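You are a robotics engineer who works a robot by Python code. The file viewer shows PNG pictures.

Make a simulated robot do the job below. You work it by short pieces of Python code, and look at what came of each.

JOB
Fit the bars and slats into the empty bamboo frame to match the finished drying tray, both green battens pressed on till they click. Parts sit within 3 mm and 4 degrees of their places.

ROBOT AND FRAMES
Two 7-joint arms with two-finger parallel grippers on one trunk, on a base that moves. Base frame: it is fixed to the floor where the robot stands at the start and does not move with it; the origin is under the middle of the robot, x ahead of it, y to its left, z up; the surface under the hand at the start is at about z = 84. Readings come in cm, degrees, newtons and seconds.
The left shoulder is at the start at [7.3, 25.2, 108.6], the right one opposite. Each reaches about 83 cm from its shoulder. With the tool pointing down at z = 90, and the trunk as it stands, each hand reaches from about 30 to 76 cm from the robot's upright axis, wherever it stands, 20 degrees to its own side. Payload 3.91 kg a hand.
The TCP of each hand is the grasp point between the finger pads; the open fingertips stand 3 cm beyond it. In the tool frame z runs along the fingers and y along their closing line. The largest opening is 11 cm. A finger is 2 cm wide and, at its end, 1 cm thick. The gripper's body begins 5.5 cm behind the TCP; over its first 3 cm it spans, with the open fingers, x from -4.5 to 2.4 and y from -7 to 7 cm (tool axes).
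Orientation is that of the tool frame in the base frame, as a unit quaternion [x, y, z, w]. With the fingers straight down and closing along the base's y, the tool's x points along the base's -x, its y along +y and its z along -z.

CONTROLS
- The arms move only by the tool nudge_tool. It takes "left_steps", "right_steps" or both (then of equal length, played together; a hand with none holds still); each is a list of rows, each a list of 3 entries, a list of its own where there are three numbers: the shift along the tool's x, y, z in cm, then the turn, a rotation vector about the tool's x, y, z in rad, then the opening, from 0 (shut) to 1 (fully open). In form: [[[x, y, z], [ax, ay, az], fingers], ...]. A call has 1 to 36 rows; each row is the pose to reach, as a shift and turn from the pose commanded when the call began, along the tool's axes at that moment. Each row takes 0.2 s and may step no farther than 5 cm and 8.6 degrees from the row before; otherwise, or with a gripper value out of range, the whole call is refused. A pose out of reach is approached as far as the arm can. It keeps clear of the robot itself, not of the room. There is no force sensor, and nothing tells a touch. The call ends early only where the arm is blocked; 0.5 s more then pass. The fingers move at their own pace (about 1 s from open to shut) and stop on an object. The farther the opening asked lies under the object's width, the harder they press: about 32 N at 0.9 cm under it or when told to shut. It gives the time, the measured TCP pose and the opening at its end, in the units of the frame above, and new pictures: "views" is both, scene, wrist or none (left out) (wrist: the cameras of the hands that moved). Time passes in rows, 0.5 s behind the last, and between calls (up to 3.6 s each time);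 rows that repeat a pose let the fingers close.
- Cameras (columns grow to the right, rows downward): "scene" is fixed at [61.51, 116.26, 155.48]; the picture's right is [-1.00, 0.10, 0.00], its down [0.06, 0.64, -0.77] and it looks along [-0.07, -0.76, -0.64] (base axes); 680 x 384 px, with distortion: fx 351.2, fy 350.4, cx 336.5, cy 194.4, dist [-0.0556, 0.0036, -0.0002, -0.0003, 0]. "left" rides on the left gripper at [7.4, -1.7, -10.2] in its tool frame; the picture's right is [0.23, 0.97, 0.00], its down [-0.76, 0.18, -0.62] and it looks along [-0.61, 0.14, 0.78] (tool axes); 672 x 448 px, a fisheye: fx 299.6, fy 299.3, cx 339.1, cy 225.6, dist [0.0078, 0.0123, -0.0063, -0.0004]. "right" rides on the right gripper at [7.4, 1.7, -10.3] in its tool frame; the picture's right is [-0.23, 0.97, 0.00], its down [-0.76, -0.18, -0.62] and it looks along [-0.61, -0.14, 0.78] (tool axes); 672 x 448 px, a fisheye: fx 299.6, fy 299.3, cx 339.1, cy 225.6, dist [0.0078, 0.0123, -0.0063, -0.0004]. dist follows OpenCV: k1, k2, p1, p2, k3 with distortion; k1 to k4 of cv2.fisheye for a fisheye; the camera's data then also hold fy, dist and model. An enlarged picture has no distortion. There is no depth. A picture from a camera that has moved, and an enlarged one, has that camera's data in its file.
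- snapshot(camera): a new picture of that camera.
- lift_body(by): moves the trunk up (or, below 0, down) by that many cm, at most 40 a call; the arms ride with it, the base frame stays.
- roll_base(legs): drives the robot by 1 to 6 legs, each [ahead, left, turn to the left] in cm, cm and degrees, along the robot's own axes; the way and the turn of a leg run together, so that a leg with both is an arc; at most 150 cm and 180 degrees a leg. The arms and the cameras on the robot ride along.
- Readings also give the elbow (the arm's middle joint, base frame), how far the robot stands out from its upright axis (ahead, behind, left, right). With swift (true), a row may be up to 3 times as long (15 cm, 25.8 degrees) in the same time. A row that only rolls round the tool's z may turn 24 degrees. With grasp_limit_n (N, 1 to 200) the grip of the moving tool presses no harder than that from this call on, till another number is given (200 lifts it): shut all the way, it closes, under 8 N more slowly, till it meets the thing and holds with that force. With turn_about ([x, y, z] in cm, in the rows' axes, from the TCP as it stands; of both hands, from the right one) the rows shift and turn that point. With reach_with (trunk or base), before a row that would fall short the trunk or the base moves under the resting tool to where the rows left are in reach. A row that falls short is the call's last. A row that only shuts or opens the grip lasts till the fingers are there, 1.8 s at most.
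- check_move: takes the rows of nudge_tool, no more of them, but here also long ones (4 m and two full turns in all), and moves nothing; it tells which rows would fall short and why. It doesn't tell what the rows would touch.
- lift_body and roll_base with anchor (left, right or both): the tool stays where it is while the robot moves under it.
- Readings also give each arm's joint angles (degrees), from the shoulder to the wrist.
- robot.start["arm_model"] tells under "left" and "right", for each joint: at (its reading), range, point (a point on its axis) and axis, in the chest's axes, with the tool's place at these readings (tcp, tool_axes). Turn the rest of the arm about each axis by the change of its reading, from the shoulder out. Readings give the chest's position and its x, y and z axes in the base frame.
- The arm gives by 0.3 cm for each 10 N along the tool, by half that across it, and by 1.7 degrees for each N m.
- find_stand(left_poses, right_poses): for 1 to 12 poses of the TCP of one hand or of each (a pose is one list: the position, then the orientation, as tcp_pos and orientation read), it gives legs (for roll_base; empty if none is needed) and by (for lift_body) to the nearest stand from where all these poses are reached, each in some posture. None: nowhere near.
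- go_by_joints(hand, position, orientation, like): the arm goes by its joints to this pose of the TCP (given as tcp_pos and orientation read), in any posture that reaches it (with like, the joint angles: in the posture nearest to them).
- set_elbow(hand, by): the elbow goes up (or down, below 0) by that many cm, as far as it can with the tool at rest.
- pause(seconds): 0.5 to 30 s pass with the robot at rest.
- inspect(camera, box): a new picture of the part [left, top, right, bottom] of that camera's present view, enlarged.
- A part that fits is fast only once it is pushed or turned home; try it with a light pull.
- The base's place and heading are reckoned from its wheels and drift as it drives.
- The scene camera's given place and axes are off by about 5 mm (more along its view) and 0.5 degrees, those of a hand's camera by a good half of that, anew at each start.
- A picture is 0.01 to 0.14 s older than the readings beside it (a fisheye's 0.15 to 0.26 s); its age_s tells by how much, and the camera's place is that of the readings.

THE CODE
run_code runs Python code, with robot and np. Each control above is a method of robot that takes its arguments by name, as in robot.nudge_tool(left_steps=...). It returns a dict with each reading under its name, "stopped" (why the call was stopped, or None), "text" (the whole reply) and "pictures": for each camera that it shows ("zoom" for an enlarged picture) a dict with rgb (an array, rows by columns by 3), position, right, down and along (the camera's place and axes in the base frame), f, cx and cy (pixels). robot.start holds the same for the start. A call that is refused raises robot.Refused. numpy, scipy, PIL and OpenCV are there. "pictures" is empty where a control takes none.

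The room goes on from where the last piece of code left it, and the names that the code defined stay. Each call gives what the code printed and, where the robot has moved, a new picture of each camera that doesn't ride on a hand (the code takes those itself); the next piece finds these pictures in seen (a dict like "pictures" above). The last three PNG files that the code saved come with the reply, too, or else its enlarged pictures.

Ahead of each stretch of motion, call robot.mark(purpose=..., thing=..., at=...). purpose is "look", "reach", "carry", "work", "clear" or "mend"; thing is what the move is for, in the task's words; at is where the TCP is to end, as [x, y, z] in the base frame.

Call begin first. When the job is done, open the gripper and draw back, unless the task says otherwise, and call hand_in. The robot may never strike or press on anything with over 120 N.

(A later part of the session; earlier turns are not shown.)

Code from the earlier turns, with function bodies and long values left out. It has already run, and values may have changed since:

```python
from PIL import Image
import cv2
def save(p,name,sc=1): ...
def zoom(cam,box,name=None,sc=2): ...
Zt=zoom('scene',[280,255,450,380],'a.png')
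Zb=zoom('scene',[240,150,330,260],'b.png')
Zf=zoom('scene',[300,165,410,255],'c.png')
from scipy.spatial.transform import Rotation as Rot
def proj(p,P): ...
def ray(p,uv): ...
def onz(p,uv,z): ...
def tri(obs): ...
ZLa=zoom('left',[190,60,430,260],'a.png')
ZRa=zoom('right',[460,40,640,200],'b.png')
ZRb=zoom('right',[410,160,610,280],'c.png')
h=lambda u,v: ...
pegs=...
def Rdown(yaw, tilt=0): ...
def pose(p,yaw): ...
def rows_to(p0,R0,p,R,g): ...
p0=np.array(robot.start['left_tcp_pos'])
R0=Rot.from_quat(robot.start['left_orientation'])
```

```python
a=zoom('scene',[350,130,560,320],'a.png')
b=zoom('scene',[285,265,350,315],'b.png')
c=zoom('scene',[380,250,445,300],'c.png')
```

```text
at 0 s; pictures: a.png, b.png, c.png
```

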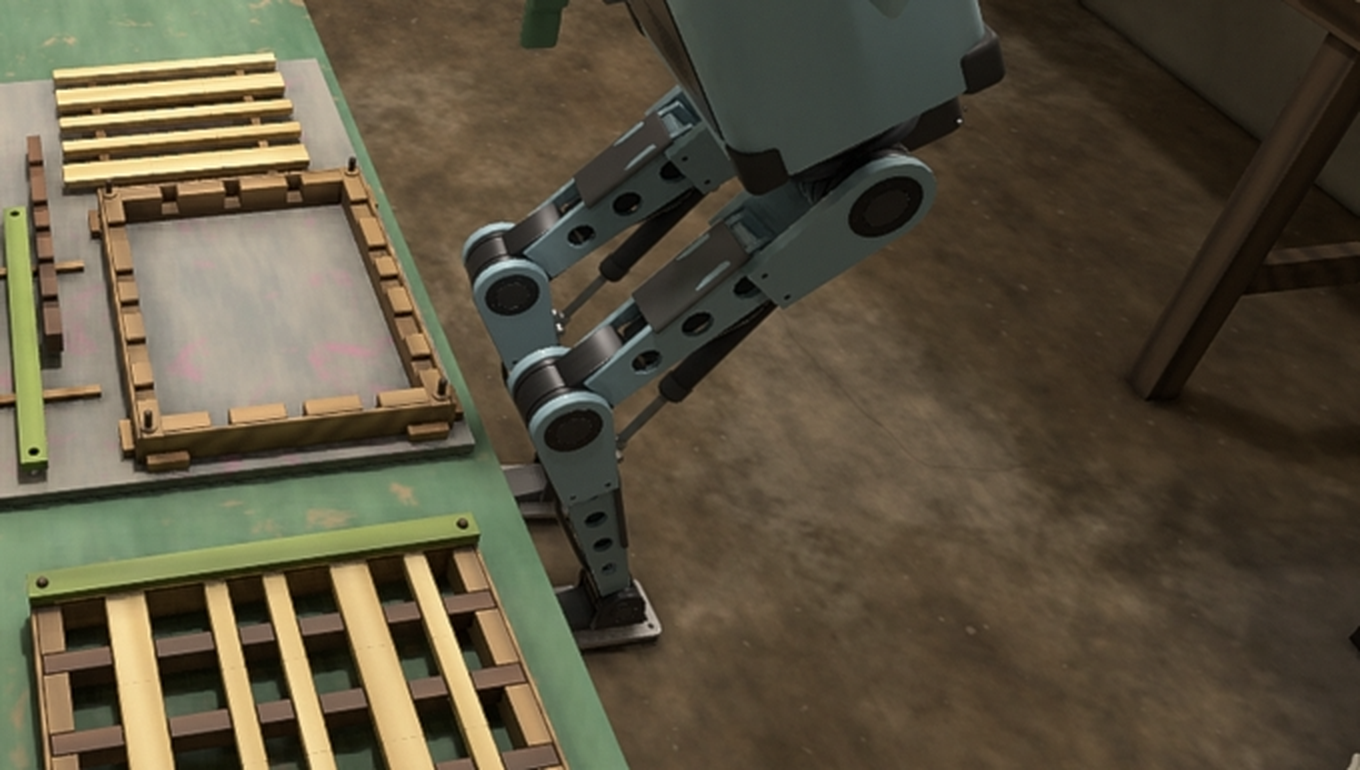

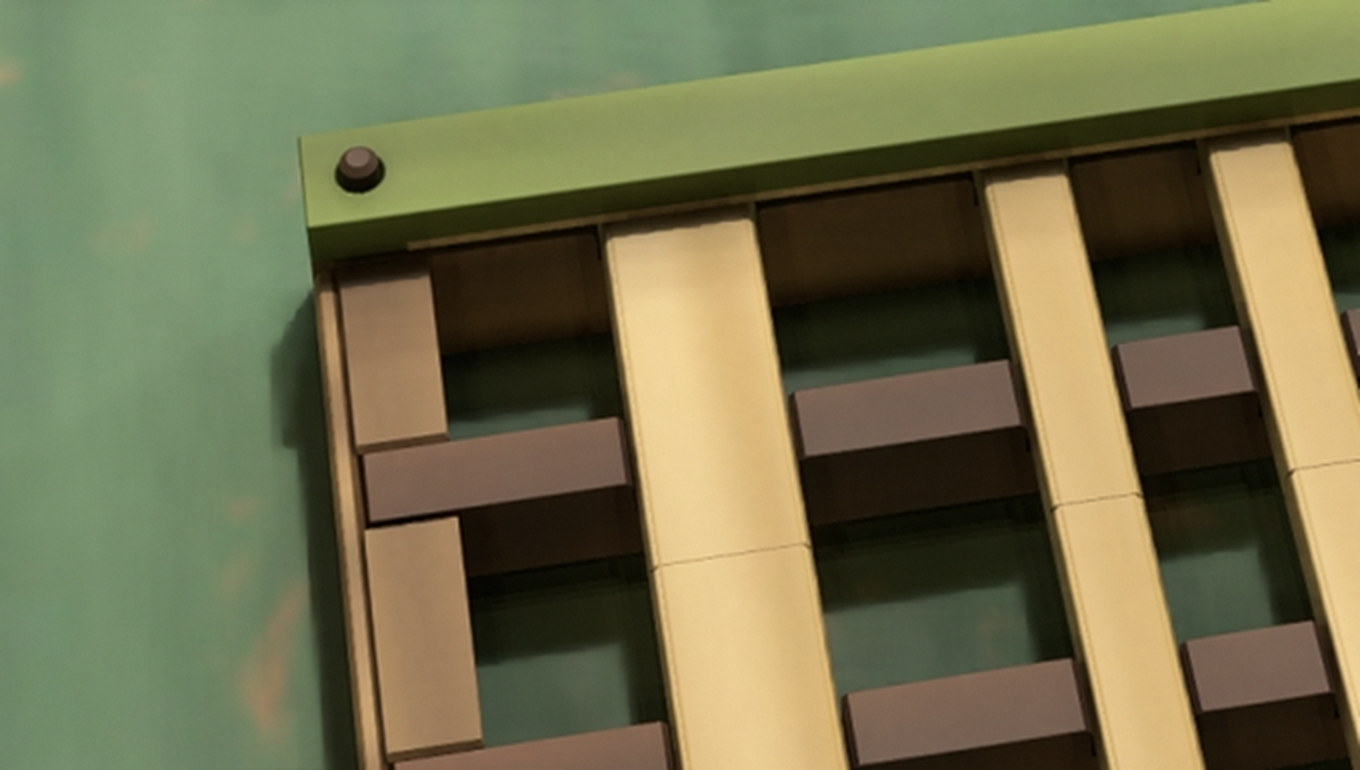

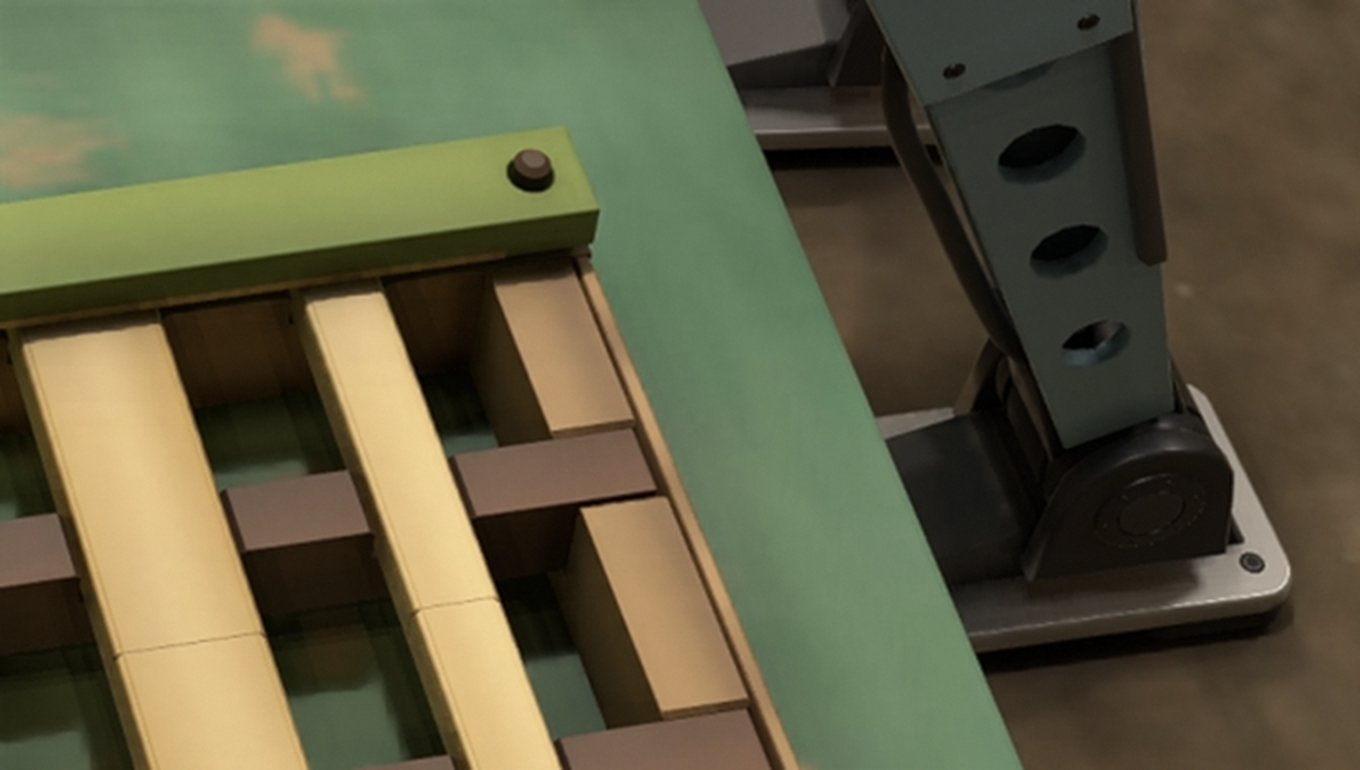

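```python
from PIL import ImageDraw
def rect(p,z,c,yaw,ex,ey,s=40,grid=True):
    # picture: columns = local +y decreasing?? use: right = local y, down = local x
    us=np.arange(ey[0],ey[1],1/s);vs=np.arange(ex[0],ex[1],1/s)
    U,V=np.meshgrid(us,vs)
    a=np.radians(yaw)
    X=c[0]+V*np.cos(a)-U*np.sin(a);Y=c[1]+V*np.sin(a)+U*np.cos(a)
    uv=proj(p,np.stack([X.ravel(),Y.ravel(),np.full(X.size,z)],1)).astype(np.float32)
    im=cv2.remap(p['rgb'],uv[:,0].reshape(X.shape),uv[:,1].reshape(X.shape),cv2.INTER_CUBIC)
    im=Image.fromarray(im)
    if grid:
        d=ImageDraw.Draw(im)
        for u in range(int(np.ceil(ey[0])),int(ey[1])+1):
            d.line([((u-ey[0])*s,0),((u-ey[0])*s,8)],fill='red');d.text(((u-ey[0])*s+2,8),str(u),fill='blue')
        for v in range(int(np.ceil(ex[0])),int(ex[1])+1):
            d.line([(0,(v-ex[0])*s),(8,(v-ex[0])*s)],fill='red');d.text((10,(v-ex[0])*s),str(v),fill='blue')
    return im
rect(ZLa,87.4,(49.3,38.9),3,(-13,13),(-16,16),44).save('a.png')
rect(Zf,87.4,(49.3,38.9),3,(-13,13),(-16,16),44).save('b.png')
print(onz(Zt,h(266,122),88.0),onz(Zt,h(903,33),88.0),onz(Zt,h(318,630),88.0),onz(Zt,h(1091,496),88.0))
```

```text
[66.01321326 64.80808401 88.        ] [39.97525464 62.86194114 88.        ] [64.52974634 84.92013221 88.        ] [38.44995261 82.93597891 88.        ]
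at 0 s; pictures: a.png, b.png
```

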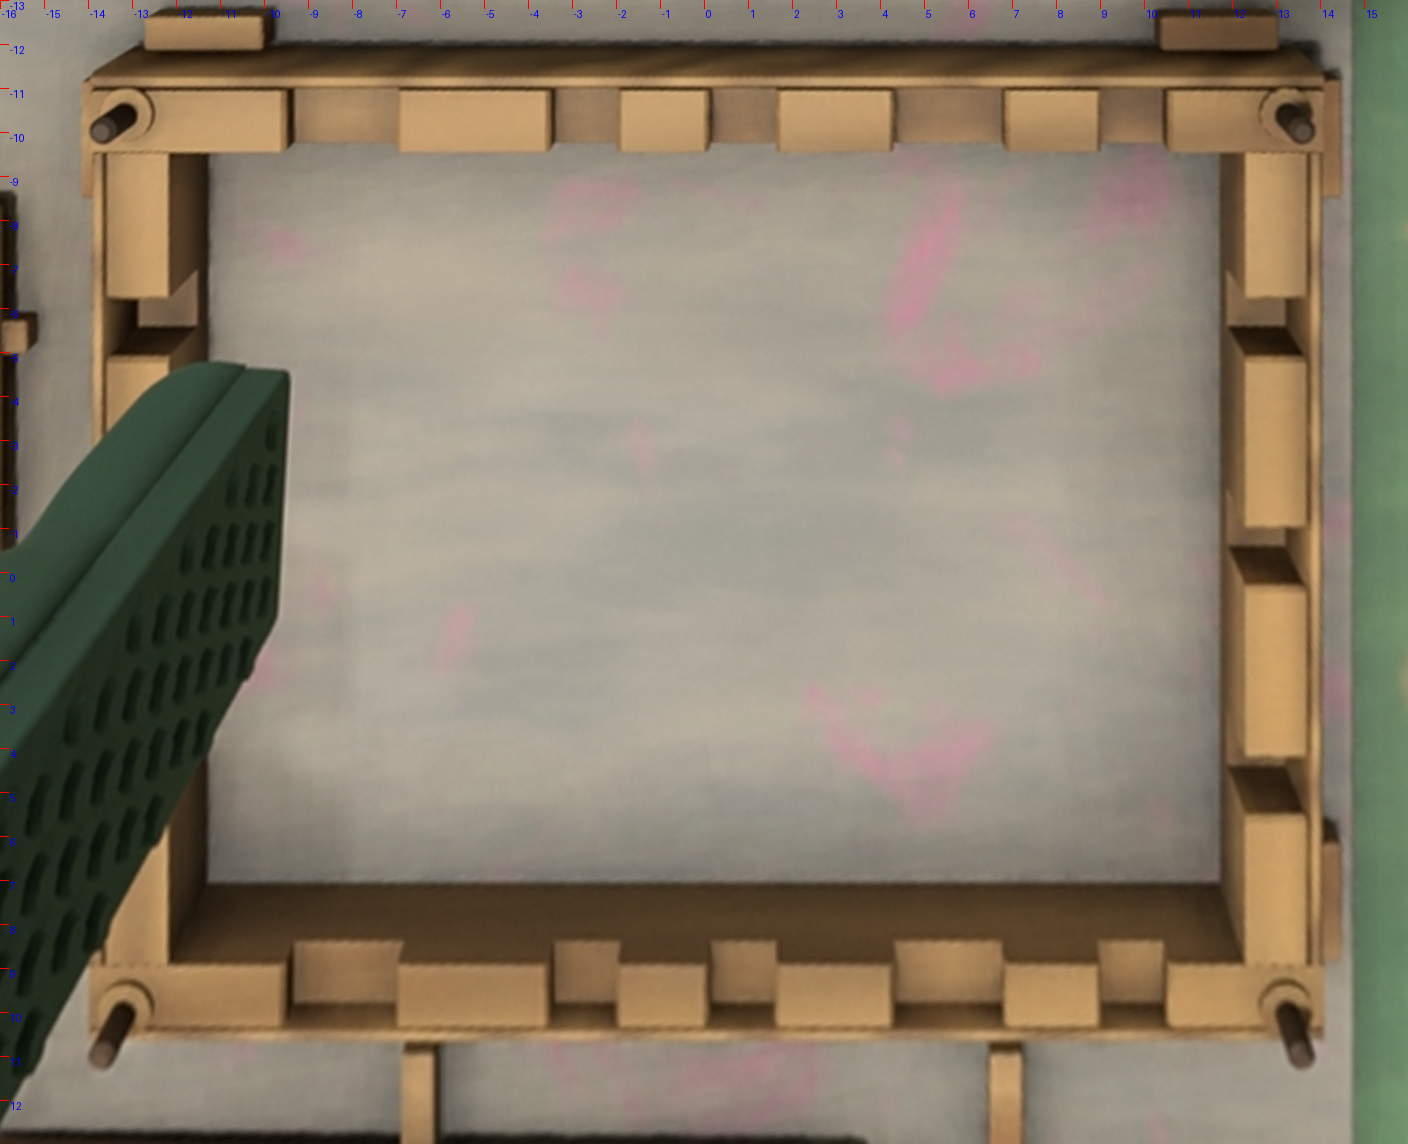

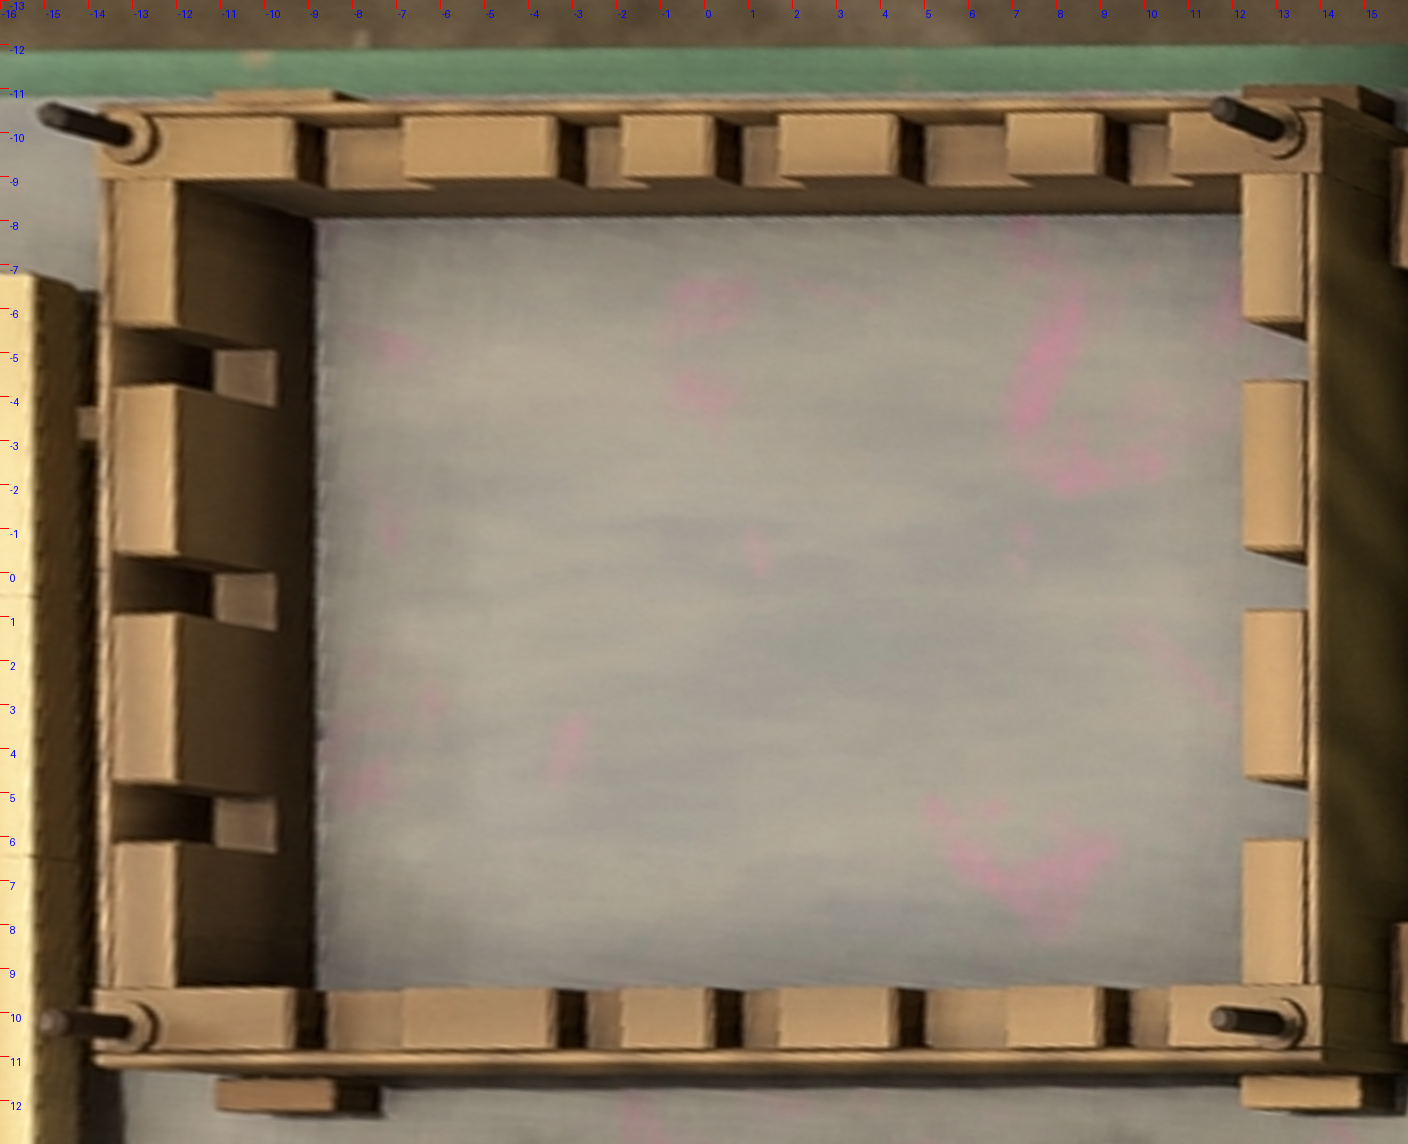

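```python
a=zoom('left',[352,92,420,160],'a.png')
b=zoom('left',[340,205,395,268],'b.png')
c=zoom('right',[550,165,610,235],'c.png')
```

```text
at 0 s; pictures: a.png, b.png, c.png
```

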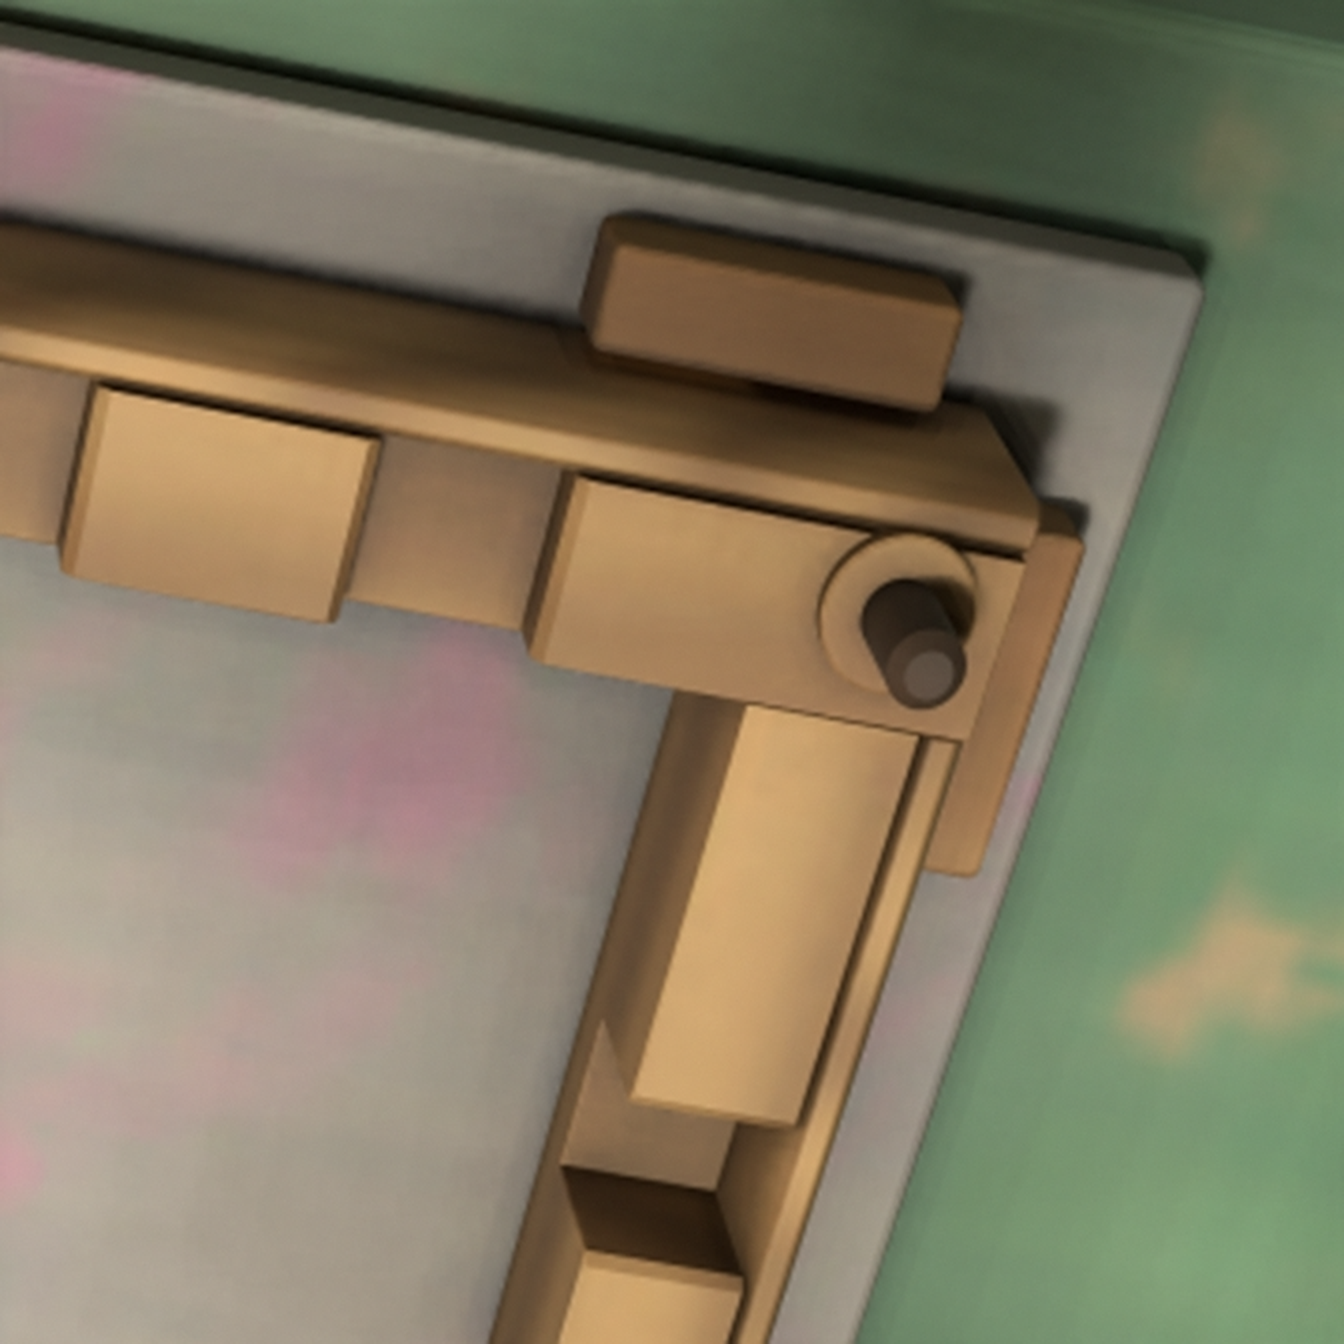

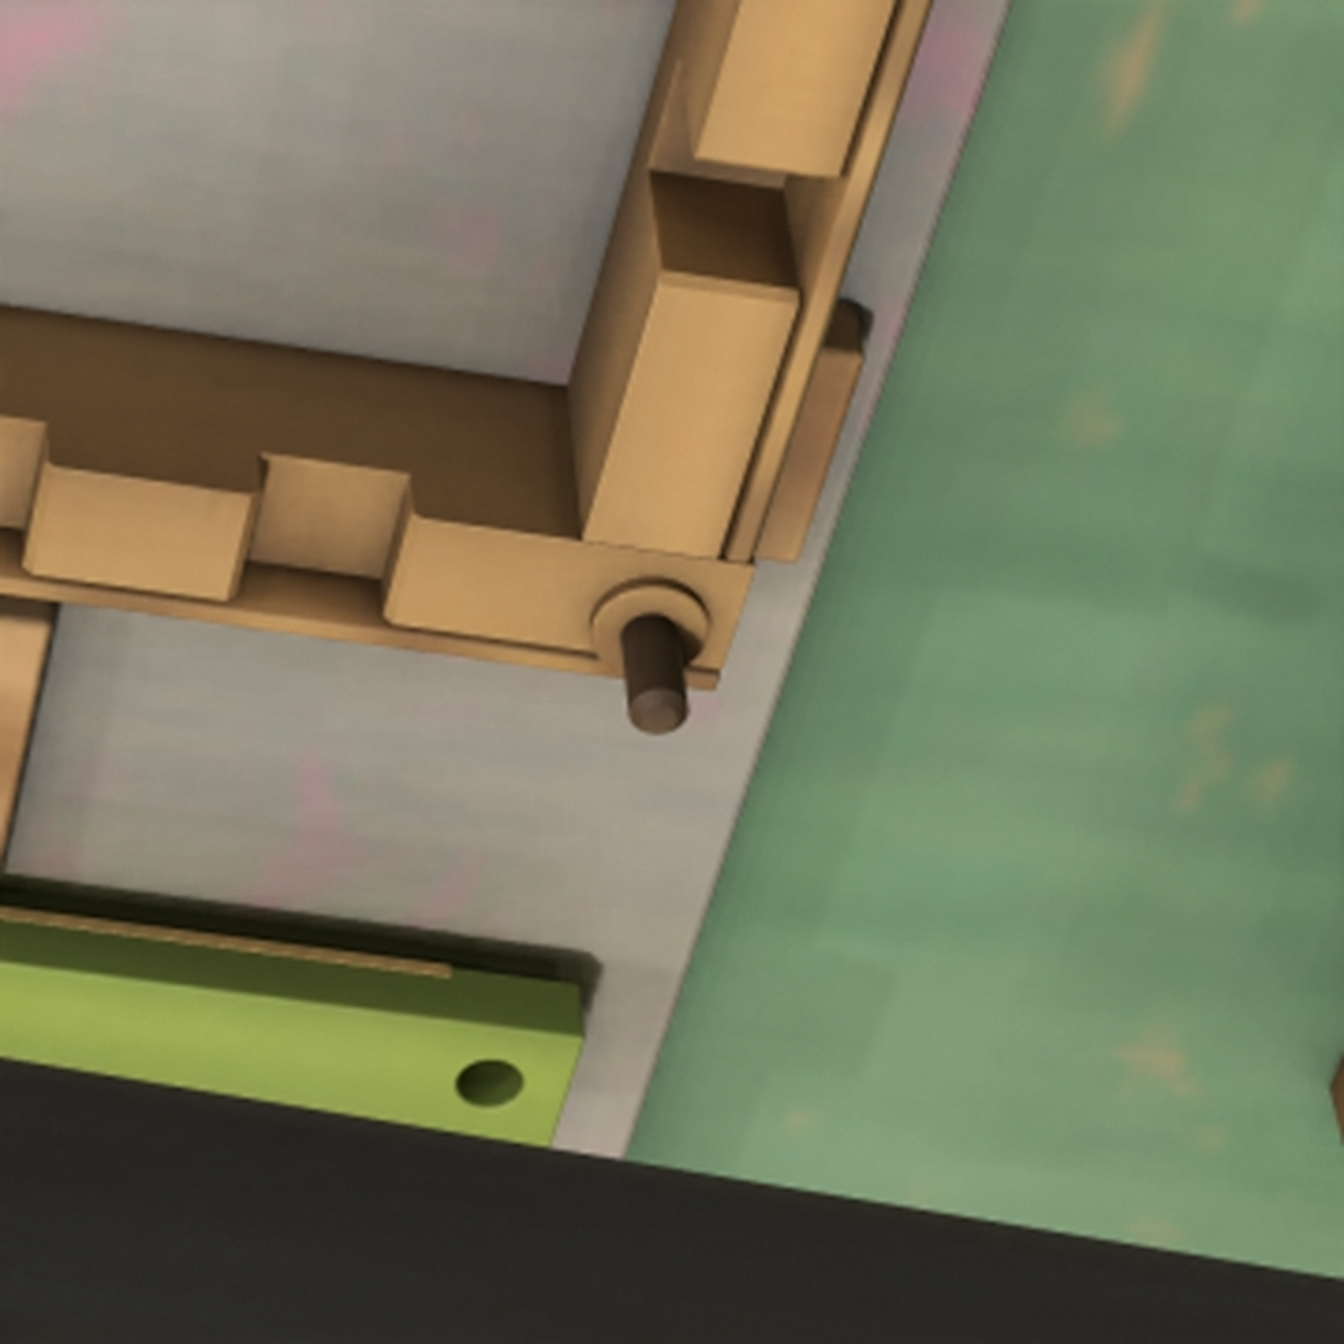

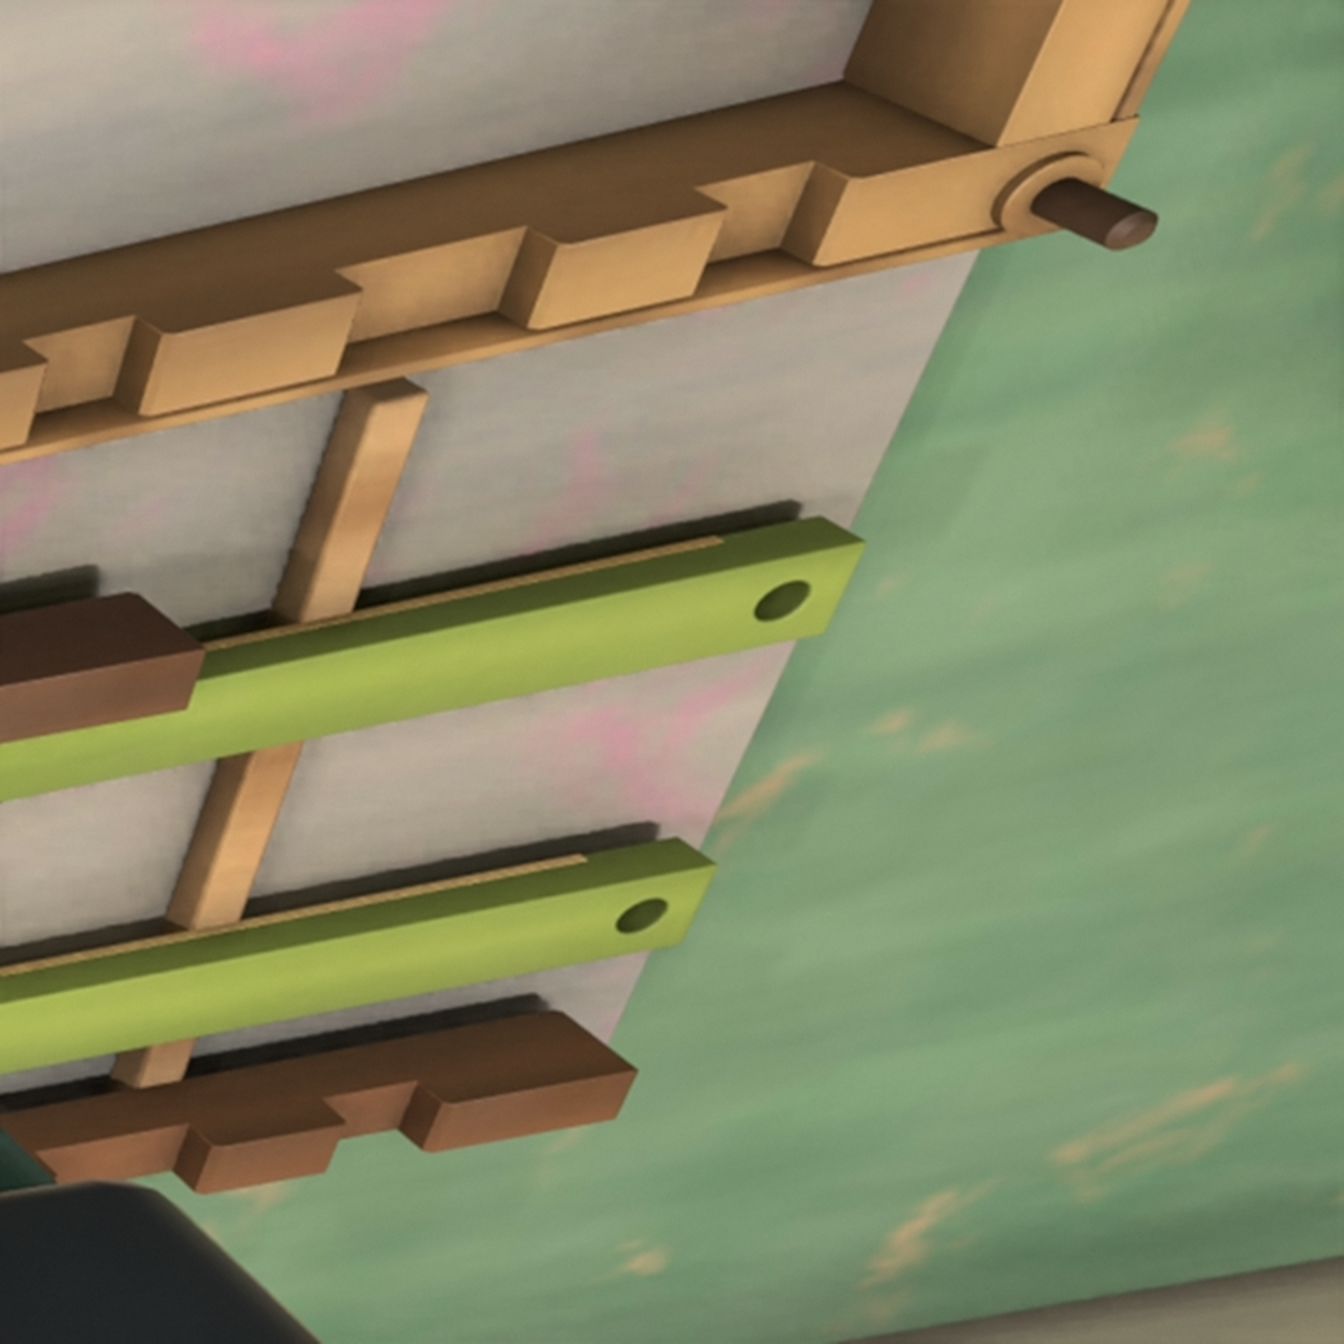

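```python
src = r'''
import numpy as np, cv2, copy
from scipy.optimize import least_squares
from scipy import ndimage as ndi
from scipy.spatial.transform import Rotation as Rot
from PIL import Image, ImageDraw
G=dict(ax=9.25,ay=12.2,t=1.4,w=0.3,H=2.6,ds=0.85,db=1.8,bs=5.2,bw=0.62,c=0.11,
       s0=-8.2,s1=-2.7,s2=0.85,s3=5.55,s4=9.7,hw=1.22,hn=0.74,px=10.05,py=13.1,ph=1.3,
       bl=13.45,bt=0.5,bh=1.8,bd=0.85,sl=10.5,sW=1.1,sN=0.62,sh=0.85,tl=14.0,tw=0.9,th=0.9)
def notches(g): return [(g['s%d'%i],g['hw'] if i in (0,3) else g['hn']) for i in range(5)]
def frame_model(g):
    E=[];B=[]
    ax,ay,t,w,H,c=g['ax'],g['ay'],g['t'],g['w'],g['H'],g['c']
    oy=ay+t+w;ox=ax+t+w
    for s in (-1,1):
        N=notches(g);X=s*ax;X2=s*(ax+t);ds=g['ds']
        E.append([(X,-ay,-H),(X,ay,-H)])
        lo=-oy
        for i,(m,hh) in enumerate(N+[(oy+c+1,1)]):
            hi=m-hh
            E.append([(X,max(lo+c,-ay),0),(X,min(hi-c,ay),0)])
            B.append([(min(X,X2),lo,-ds),(max(X,X2),min(hi,oy),-c)]);B.append([(min(X,X2),lo+c,-ds),(max(X,X2),min(hi-c,oy),0)])
            if i<5:
                E.append([(X,m-hh,-ds),(X,m+hh,-ds)])
                for q in (-1,1):
                    E.append([(X,m+q*hh,-ds),(X2,m+q*hh,-ds)])
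                    E.append([(X,m+q*hh,-c),(X2,m+q*hh,-c)])
                    E.append([(X,m+q*hh,-ds),(X,m+q*hh,-c)])
                E.append([(X2,m-hh,-ds),(X2,m+hh,-ds)])
            lo=m+hh
        B.append([(min(X,X2),-oy,-H),(max(X,X2),oy,-ds)])
        B.append([(min(X2,s*ox),-oy,-H),(max(X2,s*ox),oy,-0.03)])
        E.append([(s*ox,-9,-H),(s*ox,9,-H)])
        Y=s*ay;Y2=s*(ay+t);db=g['db'];bw=g['bw']
        E.append([(-ax,Y,-H),(ax,Y,-H)])
        lo=-ax-c
        for i,m in enumerate([-g['bs'],0,g['bs'],ax+bw+c]):
            hi=m-bw
            E.append([(lo+c,Y,0),(hi-c,Y,0)])
            B.append([(lo,min(Y,Y2),-db),(hi,max(Y,Y2),-c)]);B.append([(lo+c,min(Y,Y2),-db),(hi-c,max(Y,Y2),0)])
            if i<3:
                E.append([(m-bw,Y,-db),(m+bw,Y,-db)])
                E.append([(m-bw,Y2,-db),(m+bw,Y2,-db)])
                for q in (-1,1):
                    E.append([(m+q*bw,Y,-db),(m+q*bw,Y2,-db)])
                    E.append([(m+q*bw,Y,-c),(m+q*bw,Y2,-c)])
                    E.append([(m+q*bw,Y,-db),(m+q*bw,Y,-c)])
            lo=m+bw
        B.append([(-ax,min(Y,Y2),-H),(ax,max(Y,Y2),-db)])
        B.append([(-ax,min(Y2,s*oy),-H),(ax,max(Y2,s*oy),-0.03)])
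        E.append([(-6,s*oy,-H),(6,s*oy,-H)])
    return np.array(E,float),np.array(B,float)
def bar_model(g):
    E=[];B=[];l,w,hh,d,c=g['bl'],g['bt'],g['bh'],g['bd'],g['c']
    lo=-l-c
    for i,(m,n) in enumerate(notches(g)+[(l+c+1,1)]):
        hi=m-n
        for s in (-1,1): E.append([(s*w,lo+c,0),(s*w,hi-c,0)])
        B.append([(-w,max(lo,-l),-d),(w,min(hi,l),-c)]);B.append([(-w,lo+c,-d),(w,hi-c,0)])
        if i<5:
            for s in (-1,1):
                E.append([(s*w,m-n,-d),(s*w,m+n,-d)])
                E.append([(-w,m+s*n,-d),(w,m+s*n,-d)])
                E.append([(-w,m+s*n,-c),(w,m+s*n,-c)])
        lo=m+n
    for s in (-1,1):
        E.append([(-w,s*l,0),(w,s*l,0)]);E.append([(-w,s*l,-hh),(w,s*l,-hh)])
        E.append([(s*w,-l,-hh),(s*w,l,-hh)])
        for q in (-1,1): E.append([(s*w,q*l,0),(s*w,q*l,-hh)])
    B.append([(-w,-l,-hh),(w,l,-d)])
    return np.array(E,float),np.array(B,float)
def box_model(a,b,hh,bottom=True):
    E=[]
    for s in (-1,1):
        for z in ((0,-hh) if bottom else (0,)):
            E.append([(s*a,-b,z),(s*a,b,z)]);E.append([(-a,s*b,z),(a,s*b,z)])
        for q in (-1,1): E.append([(s*a,q*b,0),(s*a,q*b,-hh)])
    return np.array(E,float),np.array([[(-a,-b,-hh),(a,b,0)]],float)
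MODELS=dict(frame=frame_model,bar=bar_model,W=lambda g:box_model(g['sl'],g['sW'],g['sh']),N=lambda g:box_model(g['sl'],g['sN'],g['sh']),
            bat=lambda g:box_model(g['tw'],g['tl'],g['th']))
def RT(v): return Rot.from_euler('ZYX',[v[5],v[4],v[3]],degrees=True).as_matrix(),np.array(v[:3],float)
def toV(Rm,t):
    e=Rot.from_matrix(Rm).as_euler('ZYX',degrees=True);return np.array([*t,e[2],e[1],e[0]])
def corr(p,d):
    q=dict(p);M=np.stack([p['right'],p['down'],p['along']],1)
    u,_,vt=np.linalg.svd(M);M=u@vt
    q['position']=p['position']+M@np.array(d[:3])
    M=M@Rot.from_rotvec(np.radians(d[3:6])).as_matrix()
    q['right'],q['down'],q['along']=M.T
    return q
def hidden(P,C,B,eps=0.015):
    D=C-P;D=np.where(abs(D)<1e-9,1e-9,D)
    t1=(B[None,:,0]+eps-P[:,None])/D[:,None];t2=(B[None,:,1]-eps-P[:,None])/D[:,None]
    tn=np.minimum(t1,t2).max(2);tf=np.maximum(t1,t2).min(2)
    return ((tf>np.maximum(tn,0))&(tn<1)).any(1)
def samples(E,step=0.3,marg=0.12):
    I=[];T=[]
    for i,e in enumerate(E):
        Ln=np.linalg.norm(e[1]-e[0]);st=step if Ln<5 else step*2.5
        n=max(2,int(Ln/st))
        for t in np.linspace(marg/Ln,1-marg/Ln,n): I.append(i);T.append(t)
    return np.array(I),np.array(T)
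'''
open('lib.py','w').write(src);exec(src)
def gripmask(p):
    if 'mask' in p: return p['mask']
    a=p['rgb'].astype(int);r,g,b=a[...,0],a[...,1],a[...,2]
    m=((g>r+6)&(g<120)&(b>r-6))|((a.max(2)-a.min(2)<14)&(a.max(2)<75))|((b>r+12))
    m=ndi.binary_opening(m,iterations=3);m=ndi.binary_dilation(m,iterations=5)
    p['mask']=m;return m
def match(p,q,name,objs,g,rad,thr=2.0,step=0.3):
    # p: picture, q: corrected camera; objs: dict name->(kind,pose)
    kind,v=objs[name];E,B=MODELS[kind](g);Rm,t=RT(v)
    I,T=samples(E,step);Pl=E[I,0]+(E[I,1]-E[I,0])*T[:,None];P=Pl@Rm.T+t
    d=(E[I,1]-E[I,0]);d=(d/np.linalg.norm(d,axis=1)[:,None])@Rm.T
    uv=proj(q,P);tv=(proj(q,P+0.01*d)-uv)/0.01;ln=np.linalg.norm(tv,axis=1);n=np.stack([-tv[:,1],tv[:,0]],1)/np.maximum(ln,1e-9)[:,None]
    Hh,Ww=p['rgb'].shape[:2];sc=q['f']/np.linalg.norm(P-q['position'],axis=1)
    ok=(uv[:,0]>6)&(uv[:,0]<Ww-7)&(uv[:,1]>6)&(uv[:,1]<Hh-7)&((P-q['position'])@q['along']>1)&(ln>0.25*sc)
    for k,(kk,vv) in objs.items():
        if not ok.any(): break
        R2,t2=RT(vv);B2=MODELS[kk](g)[1];idx=np.where(ok)[0]
        ok[idx[hidden((P[idx]-t2)@R2,(q['position']-t2)@R2,B2)]]=False
    idx=np.where(ok)[0]
    if len(idx)==0: return None
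    m=gripmask(p);idx=idx[~m[uv[idx,1].astype(int),uv[idx,0].astype(int)]]
    if len(idx)==0: return None
    if 'sm' not in p: p['sm']=cv2.GaussianBlur(np.sqrt(p['rgb'].astype(np.float32)/255)*255 if False else p['rgb'].astype(np.float32),(0,0),0.8)
    r=max(2.0,rad*np.median(sc[idx]));ss=np.arange(-r-1,r+1.01,0.5)
    prof=0
    for o in (-1.5,0,1.5):
        pts=uv[idx,None]+ss[None,:,None]*n[idx,None]+o*(tv[idx]/ln[idx,None])[:,None]
        prof=prof+cv2.remap(p['sm'],pts[...,0].astype(np.float32),pts[...,1].astype(np.float32),cv2.INTER_LINEAR,borderMode=cv2.BORDER_REPLICATE)/3
    gr=np.linalg.norm(prof[:,2:]-prof[:,:-2],axis=2)/np.sqrt(3);s2=ss[1:-1]
    gr=ndi.gaussian_filter1d(gr,1.0,axis=1,mode='nearest')
    j=(gr*np.exp(-0.5*(s2/(1.2*r))**2)).argmax(1);a=np.arange(len(idx))
    j=np.clip(j,1,len(s2)-2)
    for _ in range(3):
        j=np.clip(j+(gr[a,j+1]>gr[a,j]).astype(int)-(gr[a,j-1]>gr[a,j]).astype(int),1,len(s2)-2)
    y0,y1,y2=gr[a,j-1],gr[a,j],gr[a,j+1]
    good=(y1>=y0)&(y1>=y2)&(y1>thr)
    off=s2[j]+0.25*(y0-y2)/np.minimum(y0-2*y1+y2,-1e-6)
    k=idx[good]
    if len(k)==0: return None
    return dict(name=name,I=I[k],T=T[k],n=n[k],tgt=uv[k]+off[good,None]*n[k],sc=sc[k],w=np.clip(y1[good]/8,0.3,1))
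def mres(m,q,E,v):
    Rm,t=RT(v);P=(E[m['I'],0]+(E[m['I'],1]-E[m['I'],0])*m['T'][:,None])@Rm.T+t
    return ((proj(q,P)-m['tgt'])*m['n']).sum(1)
def overlay(p,q,objs,g,name=None,sc=2,which=None,step=0.12):
    im=Image.fromarray(p['rgb']);im=im.resize((im.width*sc,im.height*sc),Image.LANCZOS);d=ImageDraw.Draw(im)
    for nm,(kind,v) in objs.items():
        if which and nm not in which: continue
        E,B=MODELS[kind](g);Rm,t=RT(v);I,T=samples(E,step,0.01);P=(E[I,0]+(E[I,1]-E[I,0])*T[:,None])@Rm.T+t
        ok=(P-q['position'])@q['along']>1
        for k,(kk,vv) in objs.items():
            R2,t2=RT(vv);ok&=~hidden((P-t2)@R2,(q['position']-t2)@R2,MODELS[kk](g)[1])
        for u,w in (proj(q,P[ok])+.5)*sc-.5:
            if abs(u)<5000 and abs(w)<5000: d.rectangle([u-.4,w-.4,u+.6,w+.6],fill=(0,255,255) if kind=='frame' else (255,0,0))
    if name: im.save(name)
    return im
def fit(pics,P,free,build,rads=(0.3,0.15,0.08),prior=None,verbose=True,thr=2.0):
    # P: dict of scalars ; build(P)->(g,objs per picture fn,camera fn); pics: list of (p,[names])
    P=dict(P);prior=prior or {}
    for rad in rads:
        g,objs,cam=build(P);M=[]
        for p,names in pics:
            q=cam(p);o=objs(p)
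            for nm in names:
                m=match(p,q,nm,o,g,rad,thr)
                if m is not None: M.append((p,m))
        def f(x):
            Q=dict(P);Q.update(zip(free,x));g,objs,cam=build(Q);Ec={};cc={};out=[]
            for p,m in M:
                if id(p) not in cc: cc[id(p)]=(cam(p),objs(p))
                q,o=cc[id(p)];kind,v=o[m['name']]
                if kind not in Ec: Ec[kind]=MODELS[kind](g)[0]
                r=mres(m,q,Ec[kind],v)/np.sqrt(0.4**2+(0.015*m['sc'])**2)*m['w']
                s=max(1.0,rad/0.1);out.append(np.sign(r)*s*np.sqrt(np.log1p((r/s)**2))*0.5)
            out.append(np.array([(Q[k]-a)/b for k,(a,b) in prior.items()]))
            return np.concatenate(out)
        x0=np.array([P[k] for k in free],float)
        s=least_squares(lambda y:f(x0+y),np.zeros(len(x0)),method='lm',max_nfev=8*(len(free)+1),diff_step=None)
        P.update(zip(free,x0+s.x))
    try: sd=np.sqrt(np.diag(np.linalg.inv(s.jac.T@s.jac)))
    except Exception: sd=np.zeros(len(free))
    if verbose:
        g,objs,cam=build(P)
        for p,m in M:
            kind,v=objs(p)[m['name']];r=mres(m,cam(p),MODELS[kind](g)[0],v)/m['sc']*10
            if verbose>1: print(p.get('tag'),m['name'],len(r),'med mm %.2f'%np.median(abs(r)))
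        print(' '.join('%s=%.3f(%.3f)'%(k,P[k],e) for k,e in zip(free,sd)))
    return P
def Z(cam,box,tag=None):
    p=zoom(cam,box);p['cam']=cam;p['tag']=tag or cam;return p
S0=[Z('scene',b) for b in ([305,168,375,208],[345,168,405,208],[305,205,375,250],[345,205,410,250])]
L0=[Z('left',b) for b in ([198,75,310,165],[300,85,415,190],[200,150,310,250],[295,160,405,250])]
R0p=[Z('right',b) for b in ([475,65,550,150],[540,55,612,140],[520,120,610,200])]
# initial camera corrections from clicked peg tops
P={**G}
for c in ('scene','left','right'):
    for i in range(6): P[c+str(i)]=0.
def setv(P,n,v):
    for i in range(6): P[n+str(i)]=float(v[i])
def getv(P,n): return np.array([P[n+str(i)] for i in range(6)])
setv(P,'frame',[49.4,38.9,87.45,0,0,3])
camof={id(Zf):'scene',id(ZLa):'left',id(ZRa):'right',id(ZRb):'right'}
sg={'nR':(-1,-1),'nL':(-1,1),'fL':(1,1),'fR':(1,-1)}
free=[c+str(i) for c in ('scene','left','right') for i in range(6)]+['frame0','frame1','frame2','frame5','px','py']
camprior={c+str(i):(0,s*(1 if i<3 else 1)) for c,s in (('scene',.5),('left',.25),('right',.25)) for i in range(6)}
def f(x):
    Q=dict(P);Q.update(zip(free,x));Rm,t=RT(getv(Q,'frame'));o=[]
    for k,ob in pegs.items():
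        X=Rm@np.array([sg[k][0]*Q['px'],sg[k][1]*Q['py'],Q['ph']])+t
        for p,uv in ob: o+=list((proj(corr(p,getv(Q,camof[id(p)])),X)[0]-uv)/1.0)
    return o+[(Q[k]-a)/b for k,(a,b) in camprior.items()]
s=least_squares(f,[P[k] for k in free]);P.update(zip(free,s.x));print(np.round(s.x,2),np.round(s.fun,1))
ob={'frame':('frame',getv(P,'frame'))}
overlay(Zf,corr(Zf,getv(P,'scene')),ob,P,'a.png');overlay(ZLa,corr(ZLa,getv(P,'left')),ob,P,'b.png')
```

```text
[ 1.000e-02  1.600e-01  2.000e-02  2.300e-01  1.900e-01  1.300e-01
 -7.000e-02  2.400e-01 -1.000e-02 -1.100e-01 -1.000e-02  3.000e-02
 -4.000e-02 -2.200e-01 -2.000e-02 -4.000e-02  5.000e-02 -2.000e-01
  4.916e+01  3.892e+01  8.774e+01  2.970e+00  1.010e+01  1.308e+01] [ 0.1 -0.2 -0.4 -0.1  0.2 -0.4 -0.4  0.   0.1  0.2 -0.9 -0.4  0.2  0.3
 -0.3  0.2  0.7  0.7  0.1 -0.   0.1 -0.2  0.5 -0.1  0.   0.3  0.   0.5
  0.4  0.3 -0.3  1.  -0.  -0.5 -0.   0.1 -0.2 -0.9 -0.1 -0.2  0.2 -0.8]
at 0 s; pictures: a.png, b.png
```

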